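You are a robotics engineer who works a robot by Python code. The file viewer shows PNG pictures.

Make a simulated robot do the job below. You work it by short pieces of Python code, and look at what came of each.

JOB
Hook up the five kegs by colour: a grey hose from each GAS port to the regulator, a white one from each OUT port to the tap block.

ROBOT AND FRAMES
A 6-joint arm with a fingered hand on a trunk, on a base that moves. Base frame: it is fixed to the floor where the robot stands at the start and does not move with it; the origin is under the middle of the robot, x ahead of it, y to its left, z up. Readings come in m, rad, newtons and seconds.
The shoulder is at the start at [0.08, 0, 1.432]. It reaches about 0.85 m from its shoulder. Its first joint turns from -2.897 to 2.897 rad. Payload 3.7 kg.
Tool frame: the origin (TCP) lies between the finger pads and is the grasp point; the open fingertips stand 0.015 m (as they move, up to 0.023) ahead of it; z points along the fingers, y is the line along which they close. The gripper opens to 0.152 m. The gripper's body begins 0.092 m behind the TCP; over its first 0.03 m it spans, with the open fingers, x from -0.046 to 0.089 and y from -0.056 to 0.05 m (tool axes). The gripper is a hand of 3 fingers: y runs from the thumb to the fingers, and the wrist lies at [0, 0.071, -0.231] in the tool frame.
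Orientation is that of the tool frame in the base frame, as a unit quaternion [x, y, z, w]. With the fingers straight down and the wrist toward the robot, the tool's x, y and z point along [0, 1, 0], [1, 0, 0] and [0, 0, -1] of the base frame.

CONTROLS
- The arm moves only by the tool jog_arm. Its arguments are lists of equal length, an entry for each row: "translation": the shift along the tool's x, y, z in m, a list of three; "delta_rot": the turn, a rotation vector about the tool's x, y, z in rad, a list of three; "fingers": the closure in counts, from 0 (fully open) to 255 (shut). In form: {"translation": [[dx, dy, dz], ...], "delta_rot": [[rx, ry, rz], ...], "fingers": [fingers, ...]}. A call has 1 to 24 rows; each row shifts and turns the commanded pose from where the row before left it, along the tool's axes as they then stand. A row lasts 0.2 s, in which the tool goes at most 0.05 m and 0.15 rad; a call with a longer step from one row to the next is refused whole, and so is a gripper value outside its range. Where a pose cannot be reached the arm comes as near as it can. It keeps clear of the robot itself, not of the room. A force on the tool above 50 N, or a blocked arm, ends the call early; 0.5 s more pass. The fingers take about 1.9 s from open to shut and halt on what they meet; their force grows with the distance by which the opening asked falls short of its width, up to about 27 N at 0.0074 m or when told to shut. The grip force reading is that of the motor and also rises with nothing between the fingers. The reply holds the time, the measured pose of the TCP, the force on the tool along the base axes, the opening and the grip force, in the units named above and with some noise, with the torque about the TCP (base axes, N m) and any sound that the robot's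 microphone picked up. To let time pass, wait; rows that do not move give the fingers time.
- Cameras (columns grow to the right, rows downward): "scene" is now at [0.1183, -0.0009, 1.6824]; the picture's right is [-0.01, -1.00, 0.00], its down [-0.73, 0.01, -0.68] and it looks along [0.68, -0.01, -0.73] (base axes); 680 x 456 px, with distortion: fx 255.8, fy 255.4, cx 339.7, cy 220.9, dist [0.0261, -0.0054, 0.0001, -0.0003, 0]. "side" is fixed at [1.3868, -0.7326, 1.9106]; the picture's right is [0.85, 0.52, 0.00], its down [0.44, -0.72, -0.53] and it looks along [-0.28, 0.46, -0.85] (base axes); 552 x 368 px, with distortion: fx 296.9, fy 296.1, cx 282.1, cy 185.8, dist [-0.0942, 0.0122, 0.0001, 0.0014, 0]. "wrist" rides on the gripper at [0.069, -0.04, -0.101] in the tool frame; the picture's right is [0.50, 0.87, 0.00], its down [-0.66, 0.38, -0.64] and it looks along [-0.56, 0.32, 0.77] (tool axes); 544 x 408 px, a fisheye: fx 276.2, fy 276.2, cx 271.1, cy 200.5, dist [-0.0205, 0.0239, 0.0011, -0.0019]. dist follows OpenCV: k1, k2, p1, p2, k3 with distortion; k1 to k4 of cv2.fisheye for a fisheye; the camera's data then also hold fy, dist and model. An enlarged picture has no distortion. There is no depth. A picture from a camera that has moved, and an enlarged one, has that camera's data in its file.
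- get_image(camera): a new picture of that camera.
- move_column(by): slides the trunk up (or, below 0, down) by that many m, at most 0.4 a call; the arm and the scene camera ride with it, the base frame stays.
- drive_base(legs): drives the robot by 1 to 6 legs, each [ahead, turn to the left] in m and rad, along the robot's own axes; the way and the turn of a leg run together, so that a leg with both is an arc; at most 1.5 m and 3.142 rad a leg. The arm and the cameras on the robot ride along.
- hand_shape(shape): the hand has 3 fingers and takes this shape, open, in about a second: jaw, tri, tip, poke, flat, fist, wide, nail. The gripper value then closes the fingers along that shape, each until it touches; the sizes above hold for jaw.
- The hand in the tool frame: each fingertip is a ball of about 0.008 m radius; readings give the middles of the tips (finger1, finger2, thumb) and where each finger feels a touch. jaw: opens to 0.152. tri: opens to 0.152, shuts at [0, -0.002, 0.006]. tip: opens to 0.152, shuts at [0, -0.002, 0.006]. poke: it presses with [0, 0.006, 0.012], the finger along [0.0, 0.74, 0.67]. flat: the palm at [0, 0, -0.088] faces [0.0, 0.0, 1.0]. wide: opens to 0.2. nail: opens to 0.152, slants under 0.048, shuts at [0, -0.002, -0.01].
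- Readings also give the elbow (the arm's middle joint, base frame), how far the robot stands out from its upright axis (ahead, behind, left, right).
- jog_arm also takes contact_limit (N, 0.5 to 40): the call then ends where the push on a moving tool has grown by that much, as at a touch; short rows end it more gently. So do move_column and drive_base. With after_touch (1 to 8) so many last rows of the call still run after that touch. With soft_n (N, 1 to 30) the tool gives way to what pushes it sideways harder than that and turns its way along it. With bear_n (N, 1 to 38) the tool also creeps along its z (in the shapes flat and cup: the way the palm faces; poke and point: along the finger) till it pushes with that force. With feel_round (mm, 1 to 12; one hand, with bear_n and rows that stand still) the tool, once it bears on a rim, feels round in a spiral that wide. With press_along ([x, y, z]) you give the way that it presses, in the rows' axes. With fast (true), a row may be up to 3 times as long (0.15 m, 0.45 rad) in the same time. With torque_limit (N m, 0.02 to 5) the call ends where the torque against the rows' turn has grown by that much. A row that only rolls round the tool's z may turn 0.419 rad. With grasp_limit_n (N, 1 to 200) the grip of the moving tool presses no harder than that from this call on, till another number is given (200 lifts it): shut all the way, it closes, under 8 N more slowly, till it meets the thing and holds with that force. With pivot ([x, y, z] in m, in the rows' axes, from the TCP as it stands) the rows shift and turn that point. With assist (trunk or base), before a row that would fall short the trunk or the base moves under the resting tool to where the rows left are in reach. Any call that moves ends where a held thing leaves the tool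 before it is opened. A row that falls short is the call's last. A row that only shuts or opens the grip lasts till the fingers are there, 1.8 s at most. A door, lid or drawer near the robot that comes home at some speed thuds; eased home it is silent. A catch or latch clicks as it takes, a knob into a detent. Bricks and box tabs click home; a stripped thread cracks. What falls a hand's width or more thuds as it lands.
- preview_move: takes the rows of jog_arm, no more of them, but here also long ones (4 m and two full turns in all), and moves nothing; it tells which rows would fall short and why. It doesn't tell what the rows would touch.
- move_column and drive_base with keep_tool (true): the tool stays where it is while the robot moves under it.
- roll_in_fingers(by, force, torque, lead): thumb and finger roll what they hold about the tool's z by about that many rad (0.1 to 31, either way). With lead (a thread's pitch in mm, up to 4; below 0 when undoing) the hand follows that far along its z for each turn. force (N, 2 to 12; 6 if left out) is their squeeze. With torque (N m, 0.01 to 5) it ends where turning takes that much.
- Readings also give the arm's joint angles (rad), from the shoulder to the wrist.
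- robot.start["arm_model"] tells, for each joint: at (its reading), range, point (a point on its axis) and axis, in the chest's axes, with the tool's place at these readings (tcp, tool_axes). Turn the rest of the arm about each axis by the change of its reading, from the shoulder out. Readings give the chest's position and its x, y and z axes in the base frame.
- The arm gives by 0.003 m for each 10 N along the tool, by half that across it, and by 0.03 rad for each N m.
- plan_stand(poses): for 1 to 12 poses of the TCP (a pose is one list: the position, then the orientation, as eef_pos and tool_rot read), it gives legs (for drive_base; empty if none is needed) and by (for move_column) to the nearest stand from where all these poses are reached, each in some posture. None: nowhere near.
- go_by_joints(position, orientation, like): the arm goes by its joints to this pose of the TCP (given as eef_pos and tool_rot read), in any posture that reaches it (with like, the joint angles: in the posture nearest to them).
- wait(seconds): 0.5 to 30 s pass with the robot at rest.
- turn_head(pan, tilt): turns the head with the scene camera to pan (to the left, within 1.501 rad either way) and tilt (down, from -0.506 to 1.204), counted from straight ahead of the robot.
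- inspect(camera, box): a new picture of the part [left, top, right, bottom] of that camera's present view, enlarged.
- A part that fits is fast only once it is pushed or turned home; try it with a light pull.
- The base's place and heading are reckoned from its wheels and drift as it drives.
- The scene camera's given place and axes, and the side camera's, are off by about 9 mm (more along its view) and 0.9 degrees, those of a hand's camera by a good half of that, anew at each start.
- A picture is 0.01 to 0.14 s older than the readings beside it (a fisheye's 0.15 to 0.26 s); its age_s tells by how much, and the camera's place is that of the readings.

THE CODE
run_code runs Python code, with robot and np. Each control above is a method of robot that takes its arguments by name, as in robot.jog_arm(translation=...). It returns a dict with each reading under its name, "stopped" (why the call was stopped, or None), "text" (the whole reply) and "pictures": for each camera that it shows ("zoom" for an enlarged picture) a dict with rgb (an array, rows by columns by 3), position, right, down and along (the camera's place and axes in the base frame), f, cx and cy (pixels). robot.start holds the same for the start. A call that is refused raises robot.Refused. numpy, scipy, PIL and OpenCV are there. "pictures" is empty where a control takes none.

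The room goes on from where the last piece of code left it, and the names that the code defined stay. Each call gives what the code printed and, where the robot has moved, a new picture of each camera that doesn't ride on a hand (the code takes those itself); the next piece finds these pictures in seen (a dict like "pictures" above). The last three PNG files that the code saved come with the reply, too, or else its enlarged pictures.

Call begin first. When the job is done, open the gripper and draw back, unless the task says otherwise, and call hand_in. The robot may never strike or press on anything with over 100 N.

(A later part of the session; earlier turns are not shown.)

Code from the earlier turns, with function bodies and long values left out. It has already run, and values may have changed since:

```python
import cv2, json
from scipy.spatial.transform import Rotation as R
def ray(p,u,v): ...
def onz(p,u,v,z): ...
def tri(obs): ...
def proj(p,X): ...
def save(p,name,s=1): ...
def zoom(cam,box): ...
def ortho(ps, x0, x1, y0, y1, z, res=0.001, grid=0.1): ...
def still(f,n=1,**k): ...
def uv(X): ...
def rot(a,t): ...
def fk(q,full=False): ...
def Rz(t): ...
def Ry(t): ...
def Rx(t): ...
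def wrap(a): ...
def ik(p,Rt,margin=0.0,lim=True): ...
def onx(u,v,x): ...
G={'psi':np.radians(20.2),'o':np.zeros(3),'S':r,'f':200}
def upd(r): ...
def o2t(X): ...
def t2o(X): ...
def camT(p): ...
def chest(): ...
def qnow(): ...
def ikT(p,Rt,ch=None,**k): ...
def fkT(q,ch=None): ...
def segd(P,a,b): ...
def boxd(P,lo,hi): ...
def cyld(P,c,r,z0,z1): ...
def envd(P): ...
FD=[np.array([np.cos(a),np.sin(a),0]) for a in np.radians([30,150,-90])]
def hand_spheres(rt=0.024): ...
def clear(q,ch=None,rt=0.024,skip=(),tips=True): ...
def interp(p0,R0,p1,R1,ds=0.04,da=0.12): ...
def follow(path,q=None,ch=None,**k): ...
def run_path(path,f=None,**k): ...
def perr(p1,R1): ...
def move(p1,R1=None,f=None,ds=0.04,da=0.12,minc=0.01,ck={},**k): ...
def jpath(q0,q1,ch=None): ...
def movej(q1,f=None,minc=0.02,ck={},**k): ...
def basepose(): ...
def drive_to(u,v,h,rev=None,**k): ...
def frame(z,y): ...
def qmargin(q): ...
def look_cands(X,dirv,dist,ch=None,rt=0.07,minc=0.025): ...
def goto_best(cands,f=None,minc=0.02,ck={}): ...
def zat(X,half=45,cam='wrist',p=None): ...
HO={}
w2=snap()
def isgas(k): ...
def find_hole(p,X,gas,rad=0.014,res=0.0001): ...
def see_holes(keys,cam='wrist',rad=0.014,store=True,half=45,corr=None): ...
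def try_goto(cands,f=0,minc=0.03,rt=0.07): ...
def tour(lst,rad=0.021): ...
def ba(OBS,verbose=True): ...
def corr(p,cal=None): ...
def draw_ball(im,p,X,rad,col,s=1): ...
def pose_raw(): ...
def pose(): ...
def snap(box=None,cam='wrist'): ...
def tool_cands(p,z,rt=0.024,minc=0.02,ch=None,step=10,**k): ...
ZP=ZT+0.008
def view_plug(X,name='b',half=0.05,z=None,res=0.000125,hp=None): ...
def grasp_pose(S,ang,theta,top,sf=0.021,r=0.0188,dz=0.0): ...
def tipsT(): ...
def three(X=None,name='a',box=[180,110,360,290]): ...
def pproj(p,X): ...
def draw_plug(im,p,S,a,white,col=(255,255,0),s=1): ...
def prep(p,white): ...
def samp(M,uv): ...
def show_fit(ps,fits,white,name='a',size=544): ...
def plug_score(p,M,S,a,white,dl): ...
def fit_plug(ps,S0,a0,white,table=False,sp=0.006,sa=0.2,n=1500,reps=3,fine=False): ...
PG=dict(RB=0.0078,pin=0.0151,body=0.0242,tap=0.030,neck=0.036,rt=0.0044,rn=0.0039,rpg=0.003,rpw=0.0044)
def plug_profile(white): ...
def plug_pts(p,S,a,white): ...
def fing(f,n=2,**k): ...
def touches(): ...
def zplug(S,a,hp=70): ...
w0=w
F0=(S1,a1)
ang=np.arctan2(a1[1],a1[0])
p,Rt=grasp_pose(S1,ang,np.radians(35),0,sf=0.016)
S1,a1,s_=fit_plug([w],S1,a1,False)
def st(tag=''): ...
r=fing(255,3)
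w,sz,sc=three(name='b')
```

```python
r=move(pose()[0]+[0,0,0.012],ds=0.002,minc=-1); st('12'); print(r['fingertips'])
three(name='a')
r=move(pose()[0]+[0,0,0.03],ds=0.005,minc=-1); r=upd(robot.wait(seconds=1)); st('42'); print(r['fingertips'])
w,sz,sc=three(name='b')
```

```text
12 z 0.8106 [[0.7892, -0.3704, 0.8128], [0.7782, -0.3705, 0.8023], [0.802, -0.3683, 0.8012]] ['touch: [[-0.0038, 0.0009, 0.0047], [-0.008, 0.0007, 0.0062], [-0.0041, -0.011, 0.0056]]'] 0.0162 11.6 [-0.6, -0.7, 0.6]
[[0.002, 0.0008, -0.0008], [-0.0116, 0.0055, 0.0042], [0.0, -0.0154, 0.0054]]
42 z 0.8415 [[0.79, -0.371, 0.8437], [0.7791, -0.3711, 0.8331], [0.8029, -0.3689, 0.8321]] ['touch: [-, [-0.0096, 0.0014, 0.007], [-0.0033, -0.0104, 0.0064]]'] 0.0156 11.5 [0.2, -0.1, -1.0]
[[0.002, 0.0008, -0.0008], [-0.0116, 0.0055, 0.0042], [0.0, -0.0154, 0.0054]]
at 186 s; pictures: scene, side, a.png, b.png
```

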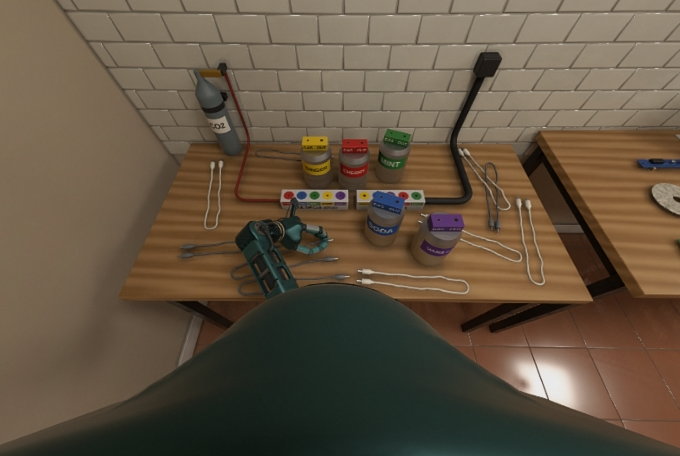

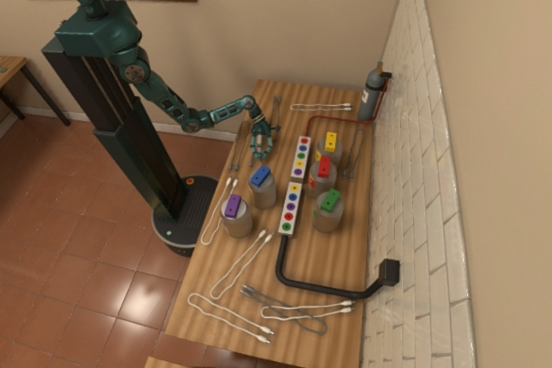

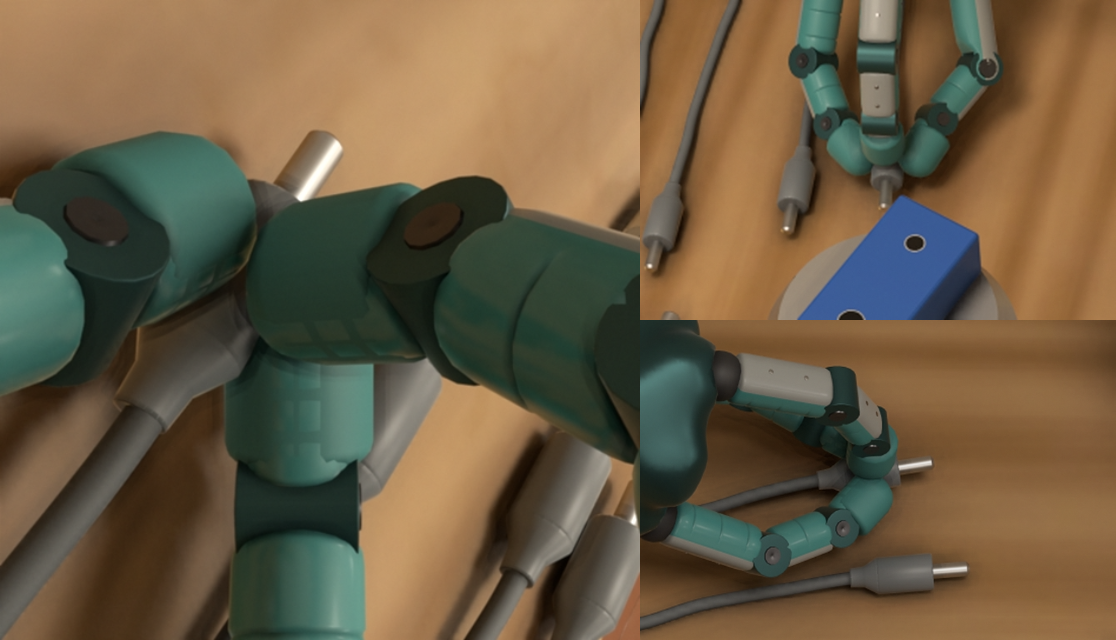

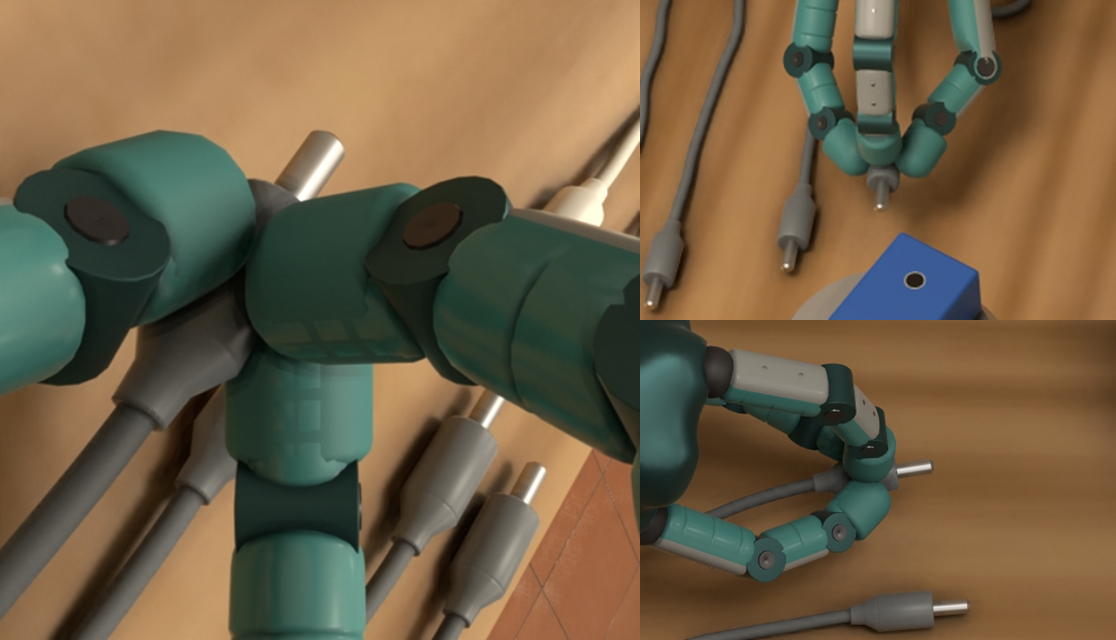

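```python
p,Rt=w['tool']
S1,a1,s_=fit_plug([w],S1+[0,0,0.041],a1,False,sp=0.003,sa=0.1); print(S1.round(4),a1.round(3),s_)
def cross_check(S,a,white,pics):
    out=[]
    for z in pics:
        S2,a2,s2=fit_plug([z],S,a,white,sp=0.005,sa=0.08); n=np.cross(a2,S2-z['position']); n/=np.linalg.norm(n); out.append((S2,a2,n)); print('  ',z['cam'],S2.round(4),a2.round(3),s2,'ang off',round(float(np.degrees(a@n)),1))
    return out
cc=cross_check(S1,a1,False,[sz,sc]); show_fit([w,sz,sc],[(S1,a1)]+[c[:2] for c in cc],False,size=400)
HELD={'S':Rt.T@(S1-p),'a':Rt.T@a1,'white':False}; print(HELD,np.degrees(np.arccos(HELD['a'][2])))
def ins_pose(X,az,held=None,gap=0.0):
    # pin tip at X+gap, plug upright; az = direction from plug toward the hand
    held=held or HELD; a=held['a']; h=-(np.array([0,0,1.])-a*a[2]); h/=np.linalg.norm(h)
    Tm=np.stack([h,np.cross(a,h),a],1); hw=np.array([np.cos(az),np.sin(az),0]); aw=np.array([0,0,-1.]); Wm=np.stack([hw,np.cross(aw,hw),aw],1); Rt=Wm@Tm.T
    return np.array(X)+[0,0,gap+PG['pin']]-Rt@held['S'],Rt
for az in range(0,360,15):
    p,Rt=ins_pose(HO['regP'],np.radians(az),gap=-0.015)
    print(az,[(q.round(2).tolist(),clear(q,rt=0.015,tips=False)) for q in ikT(p,Rt)])
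print(qnow())
```

```text
[ 0.793  -0.3863  0.8273] [ 0.182 -0.982  0.038] 0.468
   side [ 0.7974 -0.3889  0.8514] [ 0.221 -0.679  0.7  ] 0.501 ang off -7.7
   scene [ 0.8015 -0.3787  0.8293] [ 0.164 -0.986  0.01 ] 0.468 ang off 1.7
{'S': array([-0.00125045, -0.00259811,  0.02076966]), 'a': array([0.54993167, 0.24481054, 0.79852549]), 'white': False} 37.01047301146301
0 []
15 []
30 []
45 []
60 []
75 []
90 []
105 []
120 []
135 []
150 [([-0.28, 0.62, 0.92, -1.1, -1.51, -0.9], (0.0252, 'blocks', 'f1m'))]
165 [([-0.22, 0.46, 1.21, -1.05, -1.29, -1.16], (0.03, 'kegB', 'cam'))]
180 [([-0.13, 0.35, 1.38, -0.89, -1.04, -1.43], (-0.0022, 'kegB', 'cam'))]
195 [([-0.02, 0.31, 1.45, -0.61, -0.8, -1.8], (-0.0221, 'kegB', 'cam')), ([-0.02, 0.31, 1.45, 2.54, 0.8, 1.35], (-0.0222, 'kegB', 'cam'))]
210 [([0.11, 0.32, 1.43, -0.14, -0.66, -2.32], (-0.0143, 'kegB', 'cam'))]
225 [([0.21, 0.39, 1.32, 0.4, -0.67, -2.92], (-0.0196, 'kegB', 'flange')), ([0.21, 0.39, 1.32, -2.74, 0.67, 0.22], (-0.0195, 'kegB', 'flange'))]
240 [([0.29, 0.51, 1.12, 0.8, -0.79, 2.87], (-0.0281, 'kegB', 'flange')), ([0.29, 0.51, 1.12, -2.34, 0.79, -0.27], (-0.028, 'kegB', 'flange'))]
255 [([0.33, 0.71, 0.75, 1.07, -0.94, 2.45], (-0.0175, 'kegB', 'wrist')), ([0.33, 0.71, 0.75, -2.07, 0.94, -0.69], (-0.0176, 'kegB', 'wrist'))]
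270 []
285 []
300 []
315 []
330 []
345 []
[-0.562  0.251  1.491 -0.714 -1.382  2.77 ]
at 186 s; pictures: a.png
```

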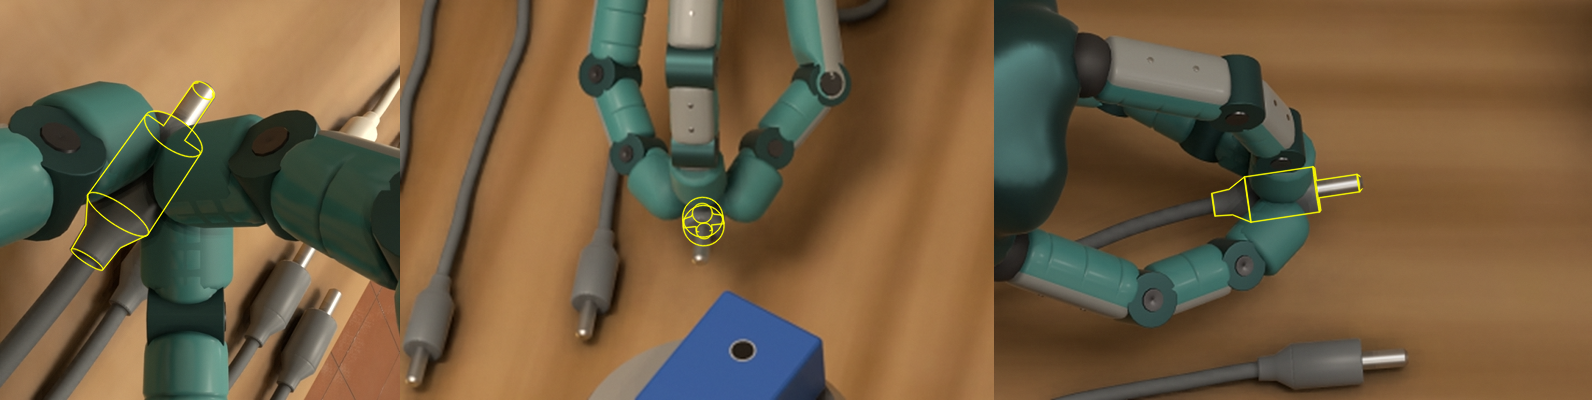

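```python
def hpath(q0,q1,ch=None,lift=0.0):
    # orientation as by joints, TCP on a straight line (with an optional arch)
    p0=fkT(q0,ch)[0]; p1=fkT(q1,ch)[0]; n=max(2,int(np.abs(q1-q0).max()/0.02),int(np.linalg.norm(p1-p0)/0.005)); out=[]; last=fkT(q0,ch)[:2]
    for i in range(1,n+1):
        t=i/n; Rt=fkT(q0+(q1-q0)*t,ch)[1]; p=p0+(p1-p0)*t+[0,0,lift*np.sin(np.pi*t)]
        if np.linalg.norm(p-last[0])>0.015 or np.linalg.norm(R.from_matrix(last[1].T@Rt).as_rotvec())>0.07 or i==n: out.append((p,Rt)); last=(p,Rt)
    return out
CKH={'rt':0.015}
r=move(pose()[0]+[0,0.03,0.07],ds=0.015); print(touches())
p,Rt=ins_pose(np.array([0.84,-0.30,0.90]),np.radians(155)); q1=ikT(p,Rt); print(q1)
path=hpath(qnow(),q1[0]); qs,wv=follow(path,**CKH); print(len(path),wv)
for (pp,RR),q in list(zip(path,qs))[::5]: print(pp.round(3),(RR@HELD['a']).round(2),(RR@FD[0]).round(2),q.round(2))
```

```text
['touch: [[-0.0032, 0.0008, 0.0049], [-0.0082, 0.0008, 0.0062], [-0.0039, -0.0109, 0.0066]]']
[array([-0.65326342,  0.37981052,  1.66263193, -1.22917646, -1.97878531,
       -1.24720725])]
49 (0.0528, 'table', 'cam', 25)
[ 0.791 -0.341  0.912] [ 0.23 -0.97  0.09] [ 0.12 -0.51  0.85] [-0.64  0.33  1.61 -0.74 -1.59  2.61]
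[ 0.795 -0.336  0.914] [ 0.48 -0.83  0.29] [ 0.35 -0.2   0.91] [-0.7   0.32  1.5  -0.8  -1.59  2.34]
[ 0.799 -0.331  0.916] [ 0.7  -0.61  0.38] [0.52 0.14 0.84] [-0.75  0.29  1.45 -0.85 -1.6   2.04]
[ 0.803 -0.325  0.918] [ 0.88 -0.34  0.34] [0.61 0.46 0.65] [-0.78  0.24  1.45 -0.89 -1.64  1.7 ]
[ 0.806 -0.32   0.92 ] [ 0.98 -0.08  0.19] [0.6  0.71 0.36] [-0.79  0.18  1.51 -0.93 -1.69  1.32]
[ 0.81  -0.315  0.921] [ 0.99  0.12 -0.06] [0.5  0.87 0.03] [-0.78  0.13  1.6  -0.97 -1.76  0.89]
[ 0.814 -0.31   0.923] [ 0.91  0.25 -0.34] [ 0.31  0.91 -0.28] [-0.76  0.11  1.7  -1.02 -1.83  0.42]
[ 0.818 -0.305  0.925] [ 0.73  0.28 -0.63] [ 0.05  0.85 -0.52] [-0.73  0.13  1.77 -1.08 -1.89 -0.07]
[ 0.822 -0.3    0.927] [ 0.47  0.22 -0.85] [-0.24  0.71 -0.66] [-0.7   0.2   1.79 -1.15 -1.94 -0.57]
[ 0.826 -0.295  0.929] [ 0.17  0.09 -0.98] [-0.53  0.53 -0.66] [-0.67  0.31  1.73 -1.21 -1.97 -1.02]
at 188 s; pictures: scene, side
```

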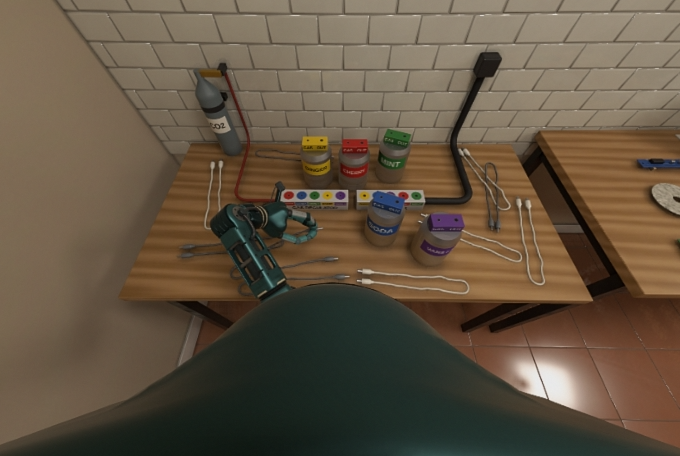

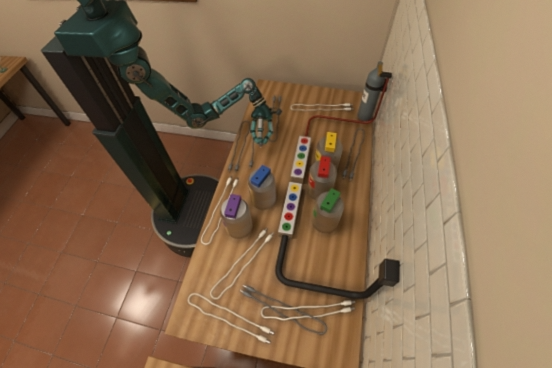

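```python
def wide(name='a',X=None,hs=70,hc=90):
    X=pose()[0] if X is None else X
    w=snap(); sz=zat(X,hs,'side'); sc=zat(X,hc,'scene')
    im=np.vstack([np.hstack([cv2.resize(sz['rgb'],(600,404)),cv2.resize(sc['rgb'],(600,404))])]); im=np.hstack([cv2.resize(w['rgb'],(539,404)),im]); save(im,name)
r=run_path(path[:25]); print(touches(),r['wrist_force']); wide('a')
r=run_path(path[25:]); print(touches(),r['wrist_force']); r=upd(robot.wait(seconds=1)); wide('b'); print(qnow())
```

```text
['touch: [-, [-0.0096, -0.0001, 0.0096], [-0.0043, -0.0121, 0.007]]'] [0.6, 0.5, 0.0]
STOPPED stopped in row 8: the held thing left the tool; the commanded pose is now the measured one
[] [-0.1, 0.5, 0.2]
[-0.761  0.105  1.703 -1.016 -1.824  0.433]
at 198 s; pictures: scene, side, a.png, b.png
```

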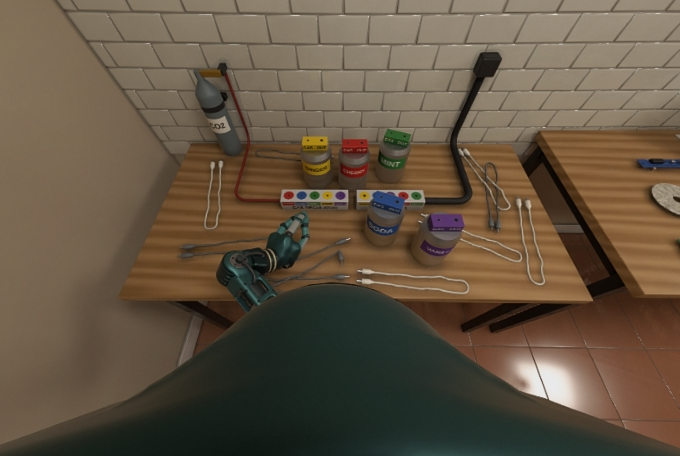

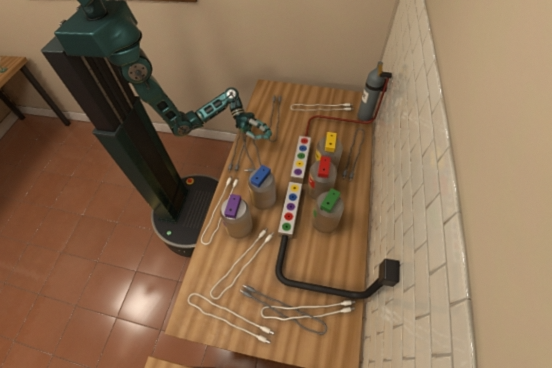

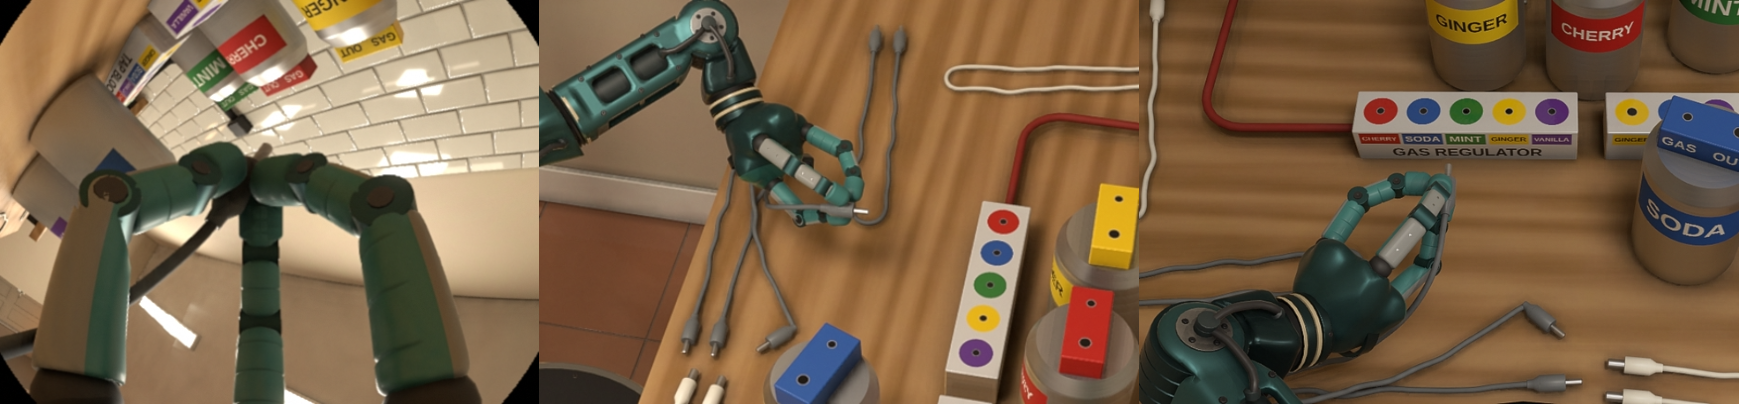

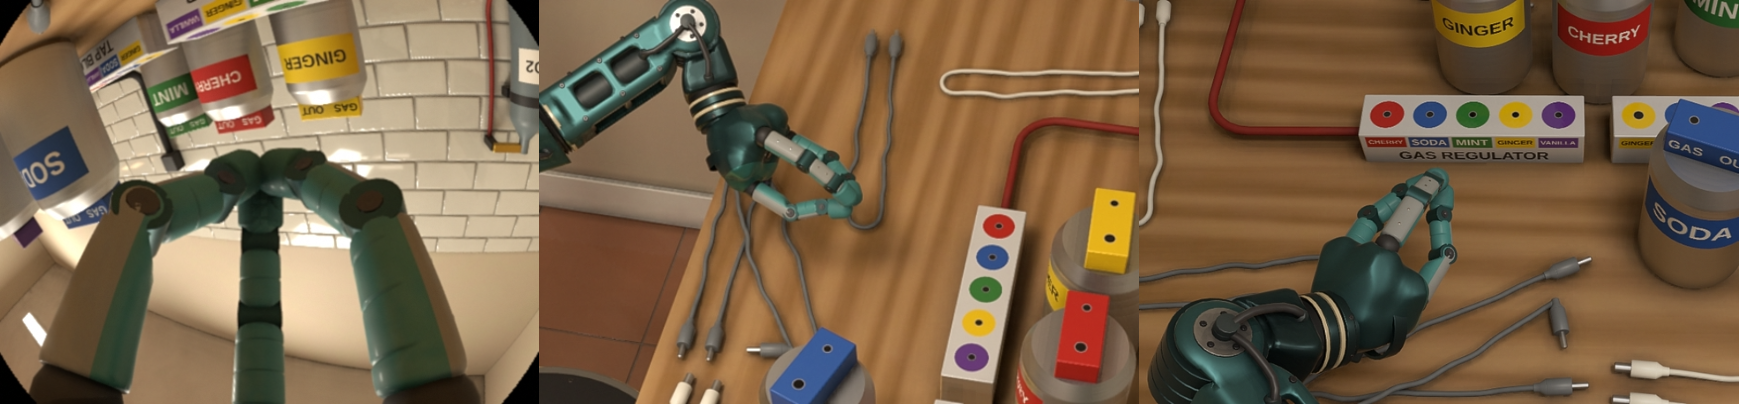

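```python
print(G['S']['text'])
LOG=['grey plug (first hose) slipped from the fingers, fell ~13 cm on the table']
r=fing(0); r=move(pose()[0]+[0,0,0.06],ck={'rt':0.07})
c=look_cands([0.76,-0.33,0.79],[0,0,-1],0.30); r=goto_best(c,f=0,ck={'rt':0.07}); r=upd(robot.wait(seconds=0.6))
w=snap(); save(w,'a',2); z=zat([0.77,-0.39,0.79],70); save(z,'b',1.5)
```

```text
time: 197.6
eef_pos: [0.8702, -0.012, 0.9234]
tool_rot: [0.29, 0.699, 0.242, 0.607]
wrist_force: [0.5, -0.3, 0.1]
mean force: [-0.1, 0.01, 0.15]
wrist_torque: [0.07, -0.01, 0.03]
opening: 0.0
grip_force: 12.0
shape: tri
fingertips: [[0.0059, 0.0042, 0.006], [-0.0055, 0.0031, 0.0064], [0.0002, -0.0066, 0.0068]]
joint angles: [-0.761, 0.105, 0.0, 1.703, -1.016, -1.824, 0.433]
elbow: [0.5364, -0.1932, 0.9789]
trunk travel left (down, up): [-0.674, 0.166]
robot x, y, heading: [0.4255, -0.2847, 0.357]
stands out: [0.53, 0.268, 0.304, 0.304]
chest position: [0.4299, -0.284, 1.3135]
chest axes: [[0.9372, 0.3488, 0.0], [-0.3488, 0.9372, -0.0001], [0.0, 0.0001, 1.0]]
head pan, tilt: [-0.002, 1.0]
at 210 s; pictures: scene, side, a.png, b.png
```

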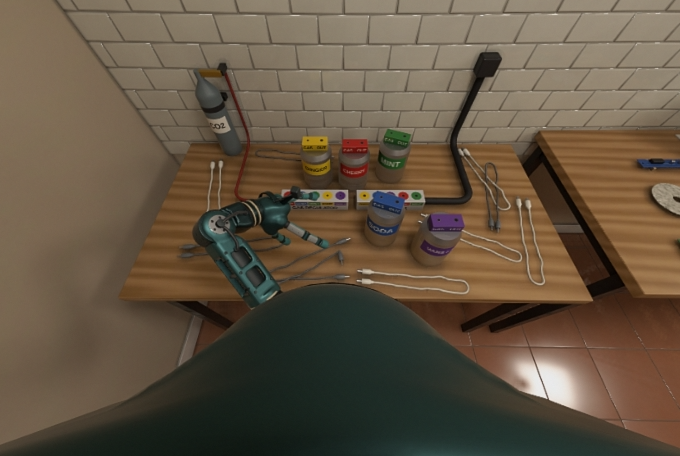

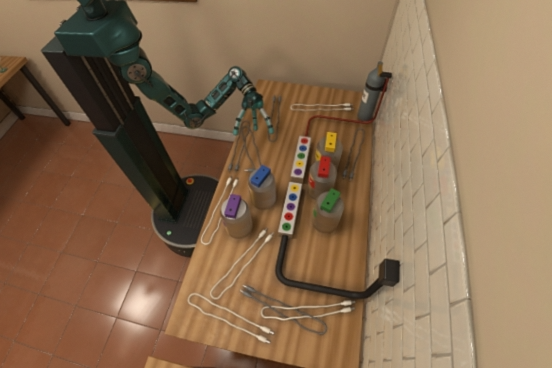

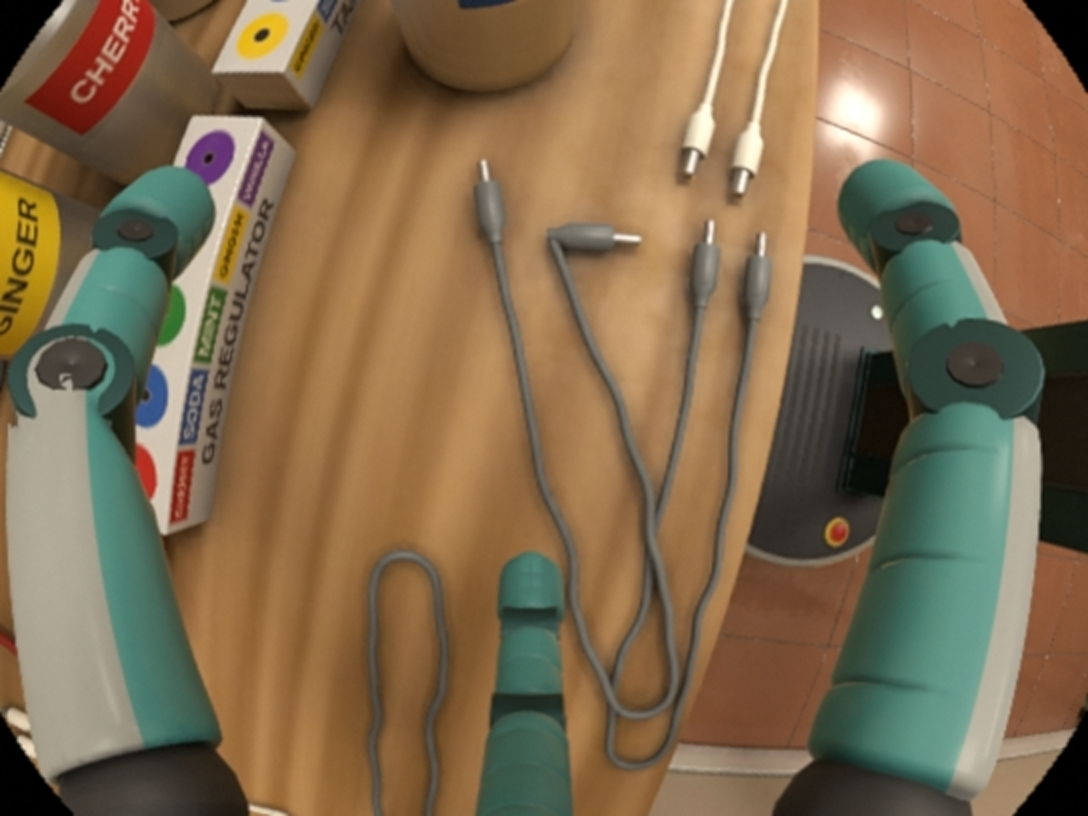

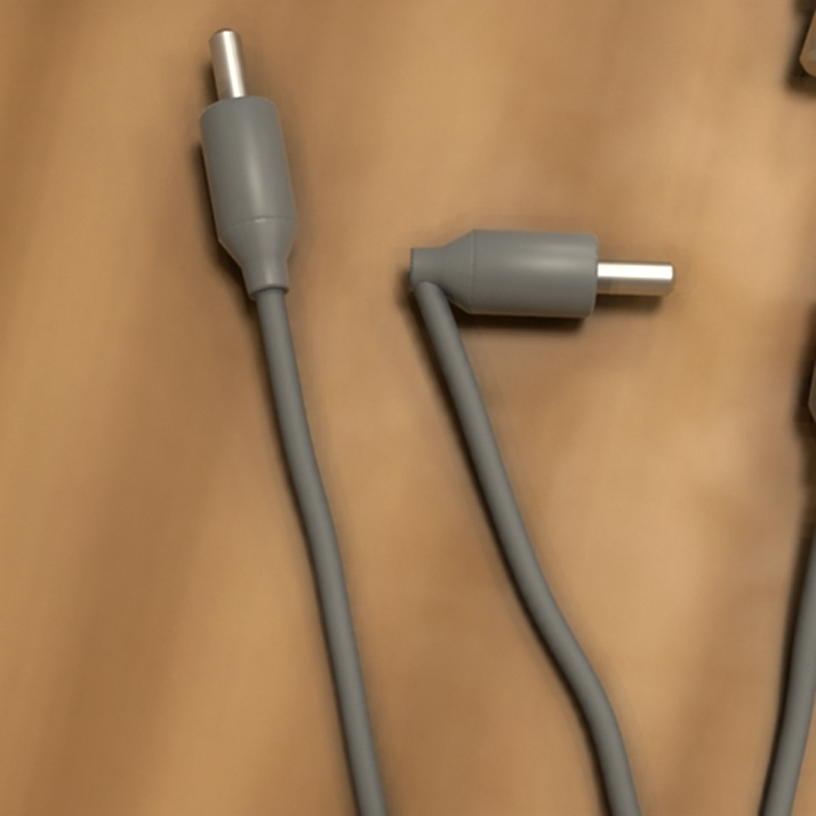

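```python
Sg=onz(z,240/1.5,105/1.5,ZP); Ng=onz(z,268/1.5,290/1.5,ZP); ag=(Sg-Ng)/np.linalg.norm(Sg-Ng)
S1,a1,s_=fit_plug([z],Sg,ag,False,table=True); print(S1.round(4),a1.round(3),s_)
ang=np.arctan2(a1[1],a1[0])
for top in (0,2):
    p,Rt=grasp_pose(S1,ang,np.radians(35),top,sf=0.016); print(top,[(q.round(2),clear(q,tips=False)) for q in ikT(p,Rt)])
p,Rt=grasp_pose(S1,ang,np.radians(35),0,sf=0.016)
r=fing(203); q=ikT(p+[0,0,0.05],Rt)[0]; r=movej(q); r=move(p+[0,0,0.02],Rt,minc=-1); r=upd(robot.wait(seconds=0.5))
w=zplug(S1,a1,90); S1,a1,s_=fit_plug([w],S1,a1,False,table=True,sp=0.002,sa=0.05); print(S1.round(4),a1.round(3),s_)
p,Rt=grasp_pose(S1,np.arctan2(a1[1],a1[0]),np.radians(35),0,sf=0.016)
def tp():
    import re
    t=touches()
    if not t: return [None]*3
    return eval(t[0][7:].replace('-,','None,').replace('-]','None]'))
def st(tag=''):
    r=G['S']; t=tp(); lo=[x for i,x in enumerate(t) if i!=G.get('top',0)]
    d=round(float(np.linalg.norm(np.subtract(*lo)))*1000,1) if None not in lo else None
    print(tag,'z',round(pose()[0][2],4),'tipz',tipsT()[:,2].round(4),'r',np.hypot(*np.array(r['fingertips'])[:,:2].T).round(4),'tz',np.array(r['fingertips'])[:,2],[x is not None for x in t],'chord',d,r['opening'],r['grip_force'],r['wrist_force'])
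def down(d=0.008,lim=2,ds=0.001,f=None):
    p0,R0=pose(); r=run_path(interp(p0,R0,p0-[0,0,d],R0,ds),f,contact_limit=lim); return r
r=move(p+[0,0,0.008],Rt,minc=-1); r=down(0.01,1.5,0.002); st('205')
r=fing(215); r=down(0.005,1.5); st('215')
r=fing(221); r=down(0.005,2); st('221')
r=move(pose()[0]+[0,0,-0.001],f=228,ds=0.0005,minc=-1); st('228')
r=down(0.005,4); st('pressed')
r=move(pose()[0]+[0,0,0.03],ds=0.004,minc=-1); st('lifted')
w,sz,sc=three(name='b')
def inhand(w,S,a,white,**k):
    S,a,s_=fit_plug([w],S,a,white,**k); p,Rt=w['tool']; H={'S':Rt.T@(S-p),'a':Rt.T@a,'white':white}; print('inhand',(H['S']*1000).round(1),H['a'].round(3),'th',round(float(np.degrees(np.arccos(H['a'][2]))),1),s_); return H
HELD=inhand(w,S1+[0,0,0.029],a1,False,sp=0.003,sa=0.1)
```

```text
[ 0.816  -0.4429  0.7895] [ 0.387 -0.922  0.   ] 0.685
0 [(array([-0.37,  0.08,  1.57, -0.52, -1.03,  2.42]), (0.0088, 'table', 'f2m'))]
2 [(array([-0.53,  0.4 ,  0.75, -1.6 , -1.73, -1.16]), (0.0087, 'table', 'f1m'))]
[ 0.8163 -0.4425  0.7885] [ 0.386 -0.923  0.   ] 0.586
STOPPED stopped in row 2: the force on the tool changed by as much as was asked; the commanded pose now lies on the row's line, as far along as the tool got
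205 z 0.8098 tipz [0.8258 0.7943 0.7974] r [0.0238 0.0279 0.0238] tz [0.0059 0.0072 0.0056] [False, True, False] chord None 0.0332 0.1 [0.3, 0.4, -0.5]
215 z 0.8062 tipz [0.8195 0.7939 0.7934] r [0.0202 0.0212 0.0198] tz [0.0056 0.0061 0.0079] [False, False, False] chord None 0.0226 0.0 [0.0, -0.7, -1.1]
221 z 0.8008 tipz [0.8119 0.7899 0.7894] r [0.0178 0.0184 0.018 ] tz [0.0059 0.0059 0.0066] [False, False, True] chord None 0.0201 0.1 [0.3, 0.1, 1.5]
228 z 0.799 tipz [0.8051 0.7893 0.7897] r [0.0088 0.0167 0.016 ] tz [0.0019 0.0051 0.0049] [False, True, True] chord 15.5 0.019 5.6 [0.3, -0.3, 0.1]
STOPPED stopped in row 3: the force on the tool changed by as much as was asked; the commanded pose now lies on the row's line, as far along as the tool got
pressed z 0.799 tipz [0.8039 0.7897 0.7898] r [0.0069 0.0157 0.016 ] tz [0.0012 0.0053 0.0049] [False, True, True] chord 16.4 0.0174 7.9 [-0.4, 0.4, 0.4]
lifted z 0.8284 tipz [0.8337 0.8187 0.8186] r [0.0083 0.0153 0.0165] tz [0.0024 0.0064 0.0055] [False, True, True] chord 14.9 0.0165 4.4 [-0.8, 0.4, 0.2]
inhand [ 0.1 -0.6 19.6] [0.563 0.264 0.783] th 38.5 0.493
at 236 s; pictures: scene, side, b.png
```

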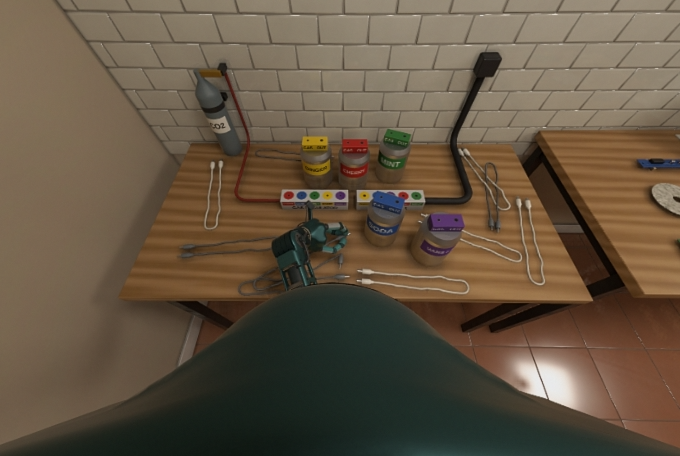

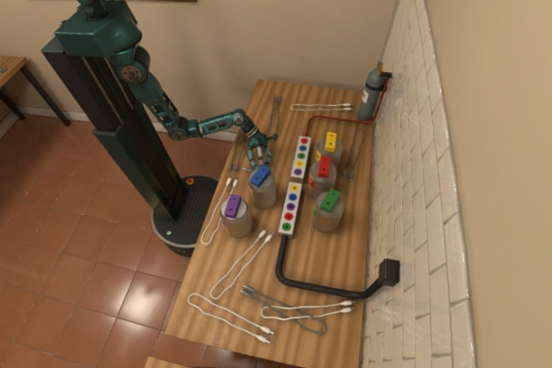

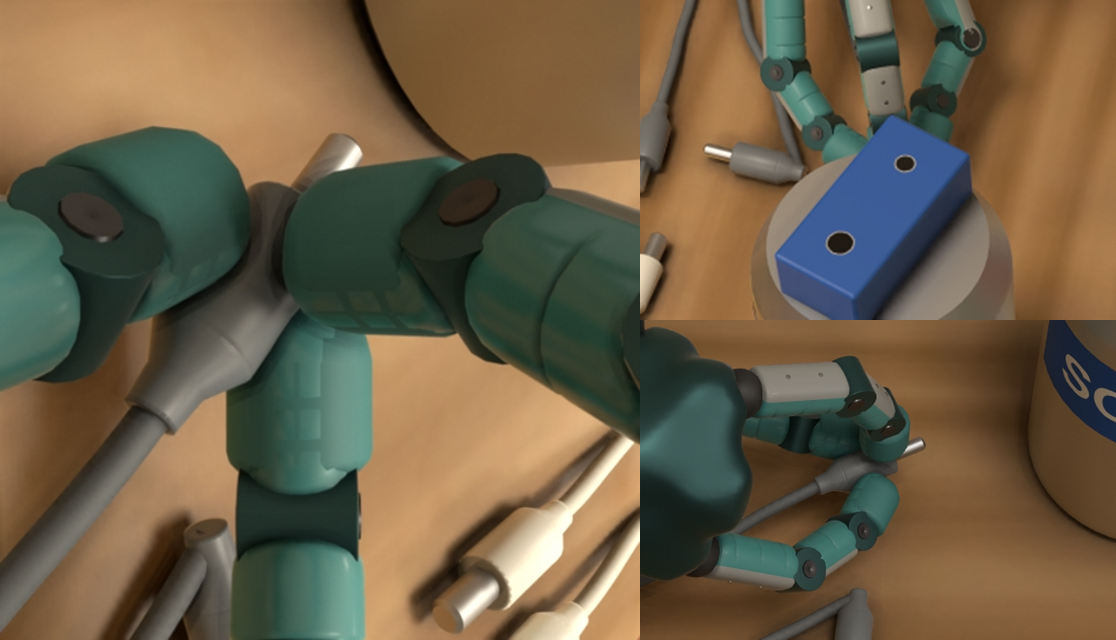

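```python
r=move(pose()[0]+[0,0,-0.015],ds=0.004,minc=-1)
def reheld(sp=0.002,sa=0.08,show=None):
    global HELD
    p,Rt=pose(); S=p+Rt@HELD['S']; a=Rt@HELD['a']; w=snap([180,100,360,280]); H=inhand(w,S,a,HELD['white'],sp=sp,sa=sa); HELD=H
    if show:
        p,Rt=w['tool']; show_fit([w],[(p+Rt@H['S'],Rt@H['a'])],H['white'],show)
    return w
def depth(top=0):
    # height of the plug axis over the line between the two pinching tips, and where along the plug they pinch
    T=np.array(G['S']['fingertips']); m=np.delete(T,top,0).mean(0); a=HELD['a']; up=FD[top]-a*(a@FD[top]); up/=np.linalg.norm(up); d=HELD['S']-m
    return round(d@up*1000,1),round(d@a*1000,1)
reheld(); print(depth())
r=upd(robot.wait(seconds=5)); st('wait'); reheld(); print(depth())
for f,lim in ((234,12),(240,12),(255,12),(255,18)):
    r=fing(f,3,grasp_limit_n=lim); st(str(f)); reheld(); print(depth())
    r=upd(robot.wait(seconds=3)); reheld(); print(depth())
three(name='b')
```

```text
inhand [-0.6 -0.7 21. ] [0.61  0.246 0.753] th 41.1 0.611
(np.float64(-4.2), np.float64(15.7))
wait z 0.8137 tipz [0.8229 0.8038 0.8043] r [0.0146 0.0155 0.0158] tz [0.0047 0.0059 0.0055] [False, True, True] chord 15.0 0.0166 1.5 [-0.4, 0.3, -0.1]
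inhand [ 0.4 -0.9 19.3] [0.612 0.29  0.736] th 42.6 0.6
(np.float64(-3.5), np.float64(15.2))
234 z 0.8137 tipz [0.8187 0.8045 0.8046] r [0.0085 0.0141 0.0143] tz [0.0033 0.0056 0.0062] [False, True, True] chord 12.1 0.0127 2.6 [0.4, -0.1, -0.9]
inhand [-0.9 -2.  20.8] [0.616 0.304 0.727] th 43.4 0.398
(np.float64(-6.3), np.float64(14.5))
inhand [-3.2 -2.8 21. ] [0.408 0.329 0.852] th 31.6 0.454
(np.float64(-4.2), np.float64(13.9))
240 z 0.8137 tipz [0.8173 0.8043 0.8049] r [0.0061 0.0126 0.0132] tz [0.0025 0.007  0.0064] [False, True, True] chord 12.2 0.0117 4.6 [0.5, 0.4, 0.1]
inhand [-1.  -2.7 22.3] [0.616 0.27  0.74 ] th 42.2 0.391
(np.float64(-7.3), np.float64(14.5))
inhand [-22.8   0.9  41.3] [0.424 0.256 0.869] th 29.7 0.392
(np.float64(-28.8), np.float64(24.1))
255 z 0.8137 tipz [0.818  0.8055 0.8048] r [0.0061 0.0123 0.013 ] tz [0.0012 0.0053 0.0054] [False, True, True] chord 12.7 0.012 7.0 [-0.6, -0.7, 0.1]
inhand [-29.6   2.7  50. ] [0.59  0.204 0.782] th 38.6 0.386
(np.float64(-39.4), np.float64(22.1))
inhand [-26.3   3.3  48.5] [0.676 0.217 0.704] th 45.2 0.277
(np.float64(-37.3), np.float64(17.9))
255 z 0.8137 tipz [0.8148 0.8055 0.8069] r [0.0012 0.0123 0.0116] tz [-0.0008  0.0053  0.0046] [False, True, True] chord 11.2 0.0101 18.3 [1.0, 0.1, -0.2]
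inhand [-1.2 -2.  23.2] [0.649 0.26  0.715] th 44.4 0.374
(np.float64(-10.0), np.float64(15.8))
inhand [-0.6 -2.3 22.4] [0.636 0.262 0.726] th 43.5 0.366
(np.float64(-9.0), np.float64(15.6))
at 259 s; pictures: scene, side, b.png
```

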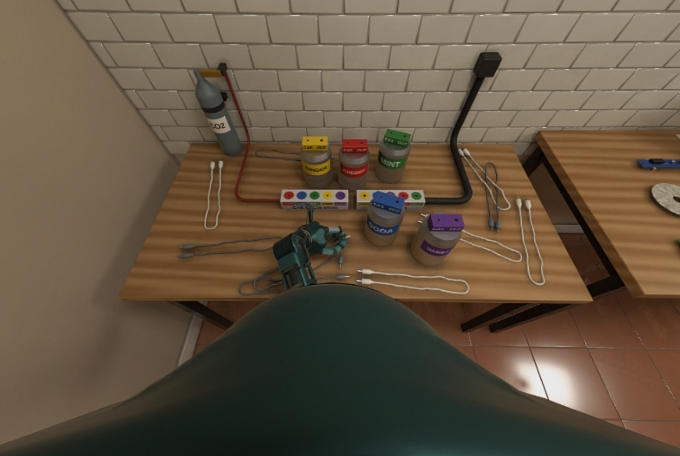

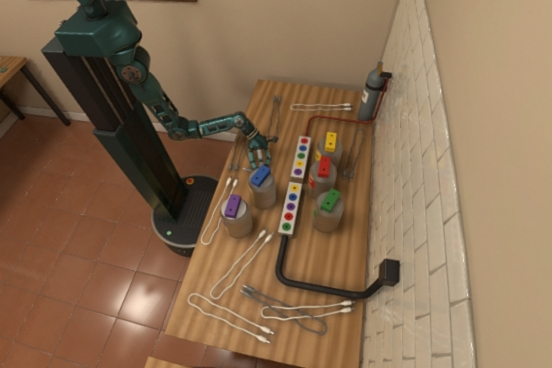

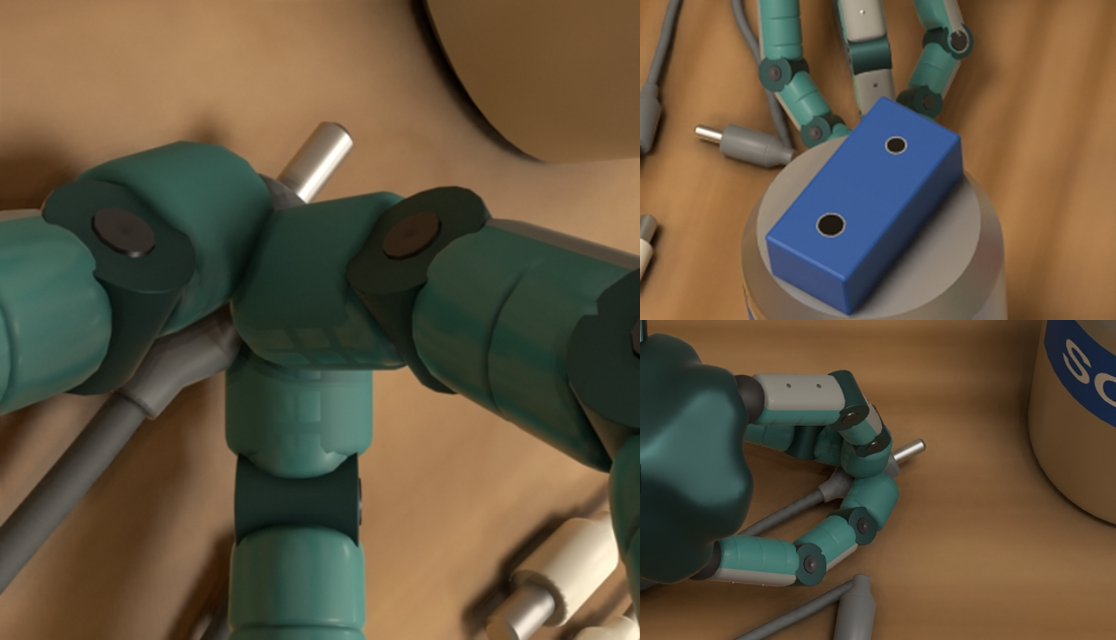

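```python
r=down(0.02,1.5,0.002); st('down')
r=fing(215); r=down(0.012,1.5); st('215')
r=fing(221); r=down(0.005,2); st('221')
r=move(pose()[0]+[0,0,-0.001],f=255,ds=0.0005,minc=-1,grasp_limit_n=6); r=fing(255,3); st('255')
r=down(0.005,6); st('pressed')
r=move(pose()[0]+[0,0,0.012],ds=0.003,minc=-1); st('lifted')
HELD={'S':np.array([0.0001,-0.0006,0.0196]),'a':np.array([0.5,0.29,0.815]),'white':False}; w=reheld(show='a'); print(depth())
print(ortho.__name__)
o=ortho([w2 if False else seen and camT(seen['scene'])],0.9,1.05,-0.5,-0.15,0.8303,0.0005,0.05)
def ridge_pose(E,a,n,theta,top,h):
    # plug axis along a, h over the edge point E along n; pinch line over E
    a=np.array(a,float); n=np.array(n,float); z=a*np.cos(theta)-n*np.sin(theta); w=a*np.sin(theta)+n*np.cos(theta)
    Wm=np.stack([w,np.cross(z,w),z],1); d=FD[top]; Tm=np.stack([d,np.cross([0,0,1.],d),[0,0,1.]],1); Rt=Wm@Tm.T
    return np.array(E)+n*h-0.006*z+0.008*w,Rt
for ph in (30,45):
  for yaw in (-90,):
    n=np.array([-np.sin(np.radians(ph)),0,np.cos(np.radians(ph))])
    p,Rt=ridge_pose([0.948,-0.36,0.8303],[0,-1,0],n,np.radians(35),0,0.002); print(ph,[(q.round(2),clear(q,tips=False,rt=0.016)) for q in ikT(p,Rt)])
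```

```text
STOPPED stopped in row 7: the force on the tool changed by as much as was asked; the commanded pose now lies on the row's line, as far along as the tool got
down z 0.8057 tipz [0.8067 0.7974 0.7988] r [0.0012 0.0123 0.0116] tz [-0.0008  0.0053  0.0046] [False, True, True] chord 11.6 0.0103 17.7 [-0.7, -0.4, 0.3]
STOPPED stopped in row 7: the force on the tool changed by as much as was asked; the commanded pose now lies on the row's line, as far along as the tool got
215 z 0.801 tipz [0.8143 0.7893 0.7896] r [0.0203 0.0201 0.0196] tz [0.0058 0.0061 0.0061] [False, False, False] chord None 0.0243 0.0 [-0.3, -0.3, -0.3]
STOPPED stopped in row 4: the force on the tool changed by as much as was asked; the commanded pose now lies on the row's line, as far along as the tool got
221 z 0.7997 tipz [0.8063 0.7906 0.7893] r [0.0113 0.016  0.0169] tz [0.0044 0.0042 0.005 ] [False, True, True] chord 15.9 0.0199 3.5 [-0.2, 0.4, 0.4]
255 z 0.7992 tipz [0.8053 0.7898 0.7894] r [0.0095 0.0158 0.0161] tz [0.0028 0.0043 0.0058] [False, True, True] chord 17.8 0.0195 5.7 [-0.4, 0.1, 1.3]
STOPPED stopped in row 5: the force on the tool changed by as much as was asked; the commanded pose now lies on the row's line, as far along as the tool got
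pressed z 0.7987 tipz [0.8046 0.7893 0.7889] r [0.0086 0.0158 0.0161] tz [0.0019 0.0043 0.0058] [False, True, True] chord 15.7 0.0189 5.8 [-0.2, -0.1, 2.2]
lifted z 0.8098 tipz [0.8185 0.7997 0.7994] r [0.0135 0.016  0.0174] tz [0.004  0.0064 0.0051] [False, True, True] chord 15.8 0.019 3.2 [-0.6, -1.0, -1.1]
inhand [ 1.3 -1.6 20.3] [0.563 0.239 0.791] th 37.7 0.564
(np.float64(-1.9), np.float64(16.9))
ortho
30 [(array([-0.48,  0.69,  0.52, -1.41, -0.91, -2.53]), (0.0178, 'blocks', 'tm')), (array([-0.48,  0.69,  0.52,  1.73,  0.91,  0.61]), (0.0177, 'blocks', 'tm'))]
45 []
at 271 s; pictures: scene, side, a.png
```

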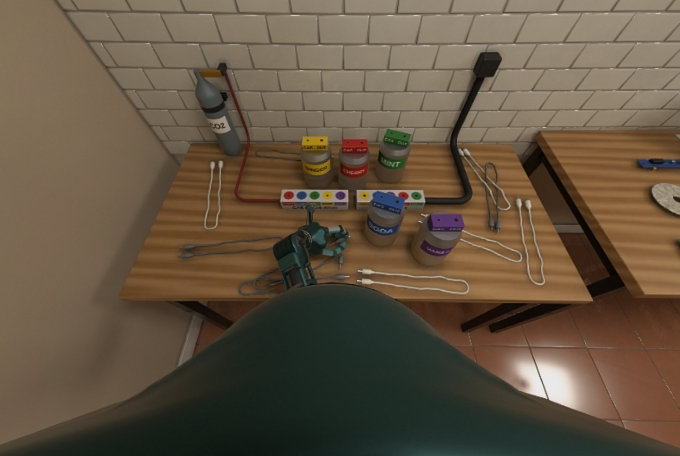

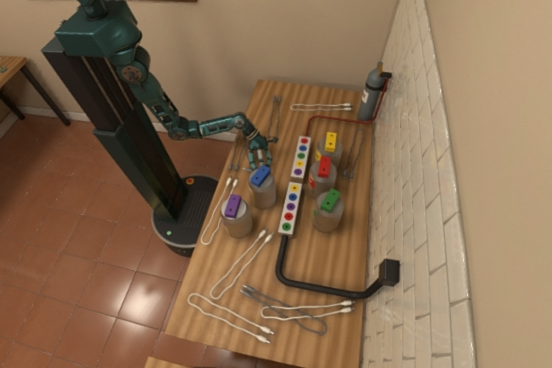

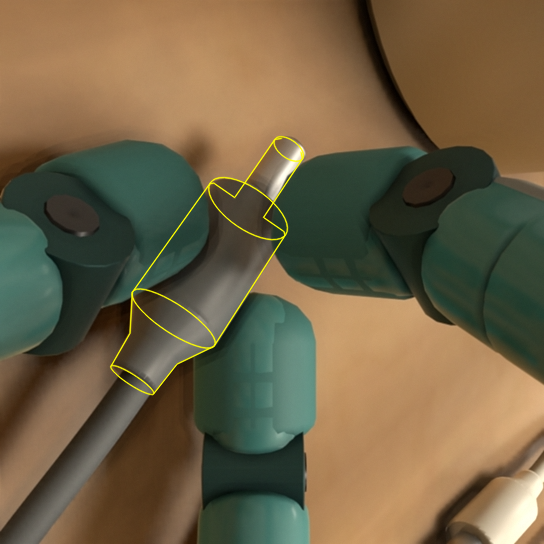

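```python
r=down(0.02,1.5,0.002); r=fing(203); r=move(pose()[0]+[0,0,0.012],minc=-1); r=upd(robot.wait(seconds=0.5))
w=zplug(S1,a1,90); S1,a1,s_=fit_plug([w],S1,a1,False,table=True,sp=0.003,sa=0.08); print(S1.round(4),a1.round(3),s_)
r=move(pose()[0]+[0,0.02,0.12],minc=-1)
ang=np.arctan2(a1[1],a1[0]); TH=np.radians(40)
p,Rt=grasp_pose(S1,ang,TH,2,sf=0.016); print([(q.round(2),clear(q,tips=False)) for q in ikT(p,Rt)])
q=ikT(p+[0,0,0.10],Rt); print(q)
path=hpath(qnow(),q[0],lift=0.03); print(follow(path)[1])
Hn={'S':Rt.T@(S1-p),'a':Rt.T@a1}
for az in range(60,301,15):
    pp,RR=ins_pose(HO['regP'],np.radians(az),Hn,gap=-0.015)
    print(az,[(q.round(2).tolist(),clear(q,rt=0.015,tips=False)) for q in ikT(pp,RR)])
```

```text
STOPPED stopped in row 8: the force on the tool changed by as much as was asked; the commanded pose now lies on the row's line, as far along as the tool got
[ 0.8194 -0.4433  0.7889] [ 0.46  -0.888  0.   ] 0.627
[(array([-0.51,  0.28,  1.02, -1.56, -1.6 , -1.3 ]), (0.0122, 'table', 'f1m'))]
[array([-0.50644982,  0.21854185,  1.50320578, -1.57561195, -1.60249804,
       -1.72170259])]
(0.0516, 'kegB', 'tk2', 39)
60 []
75 []
90 []
105 []
120 [([-0.15, 0.86, 0.64, 0.0, -1.51, 1.2], (0.0021, 'blocks', 'tm'))]
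135 [([-0.12, 0.73, 0.91, 0.0, -1.64, 0.91], (0.0142, 'blocks', 'tm'))]
150 [([-0.08, 0.65, 1.07, 0.0, -1.72, 0.61], (0.0244, 'blocks', 'tm'))]
165 [([-0.03, 0.6, 1.15, 0.0, -1.76, 0.3], (0.0309, 'blocks', 'tm'))]
180 [([0.02, 0.59, 1.18, 0.0, -1.77, -0.02], (0.0331, 'blocks', 'tm'))]
195 [([0.08, 0.61, 1.14, 0.0, -1.75, -0.34], (0.0176, 'kegB', 'palm'))]
210 [([0.13, 0.66, 1.05, -0.0, -1.71, -0.65], (0.0014, 'kegB', 'palm'))]
225 [([0.17, 0.74, 0.89, -0.0, -1.63, -0.95], (-0.0055, 'kegB', 'palm'))]
240 [([0.19, 0.89, 0.59, -0.0, -1.48, -1.23], (-0.0027, 'kegB', 'cam'))]
255 []
270 []
285 []
300 []
at 277 s; pictures: scene, side, 600_zoom.png
```

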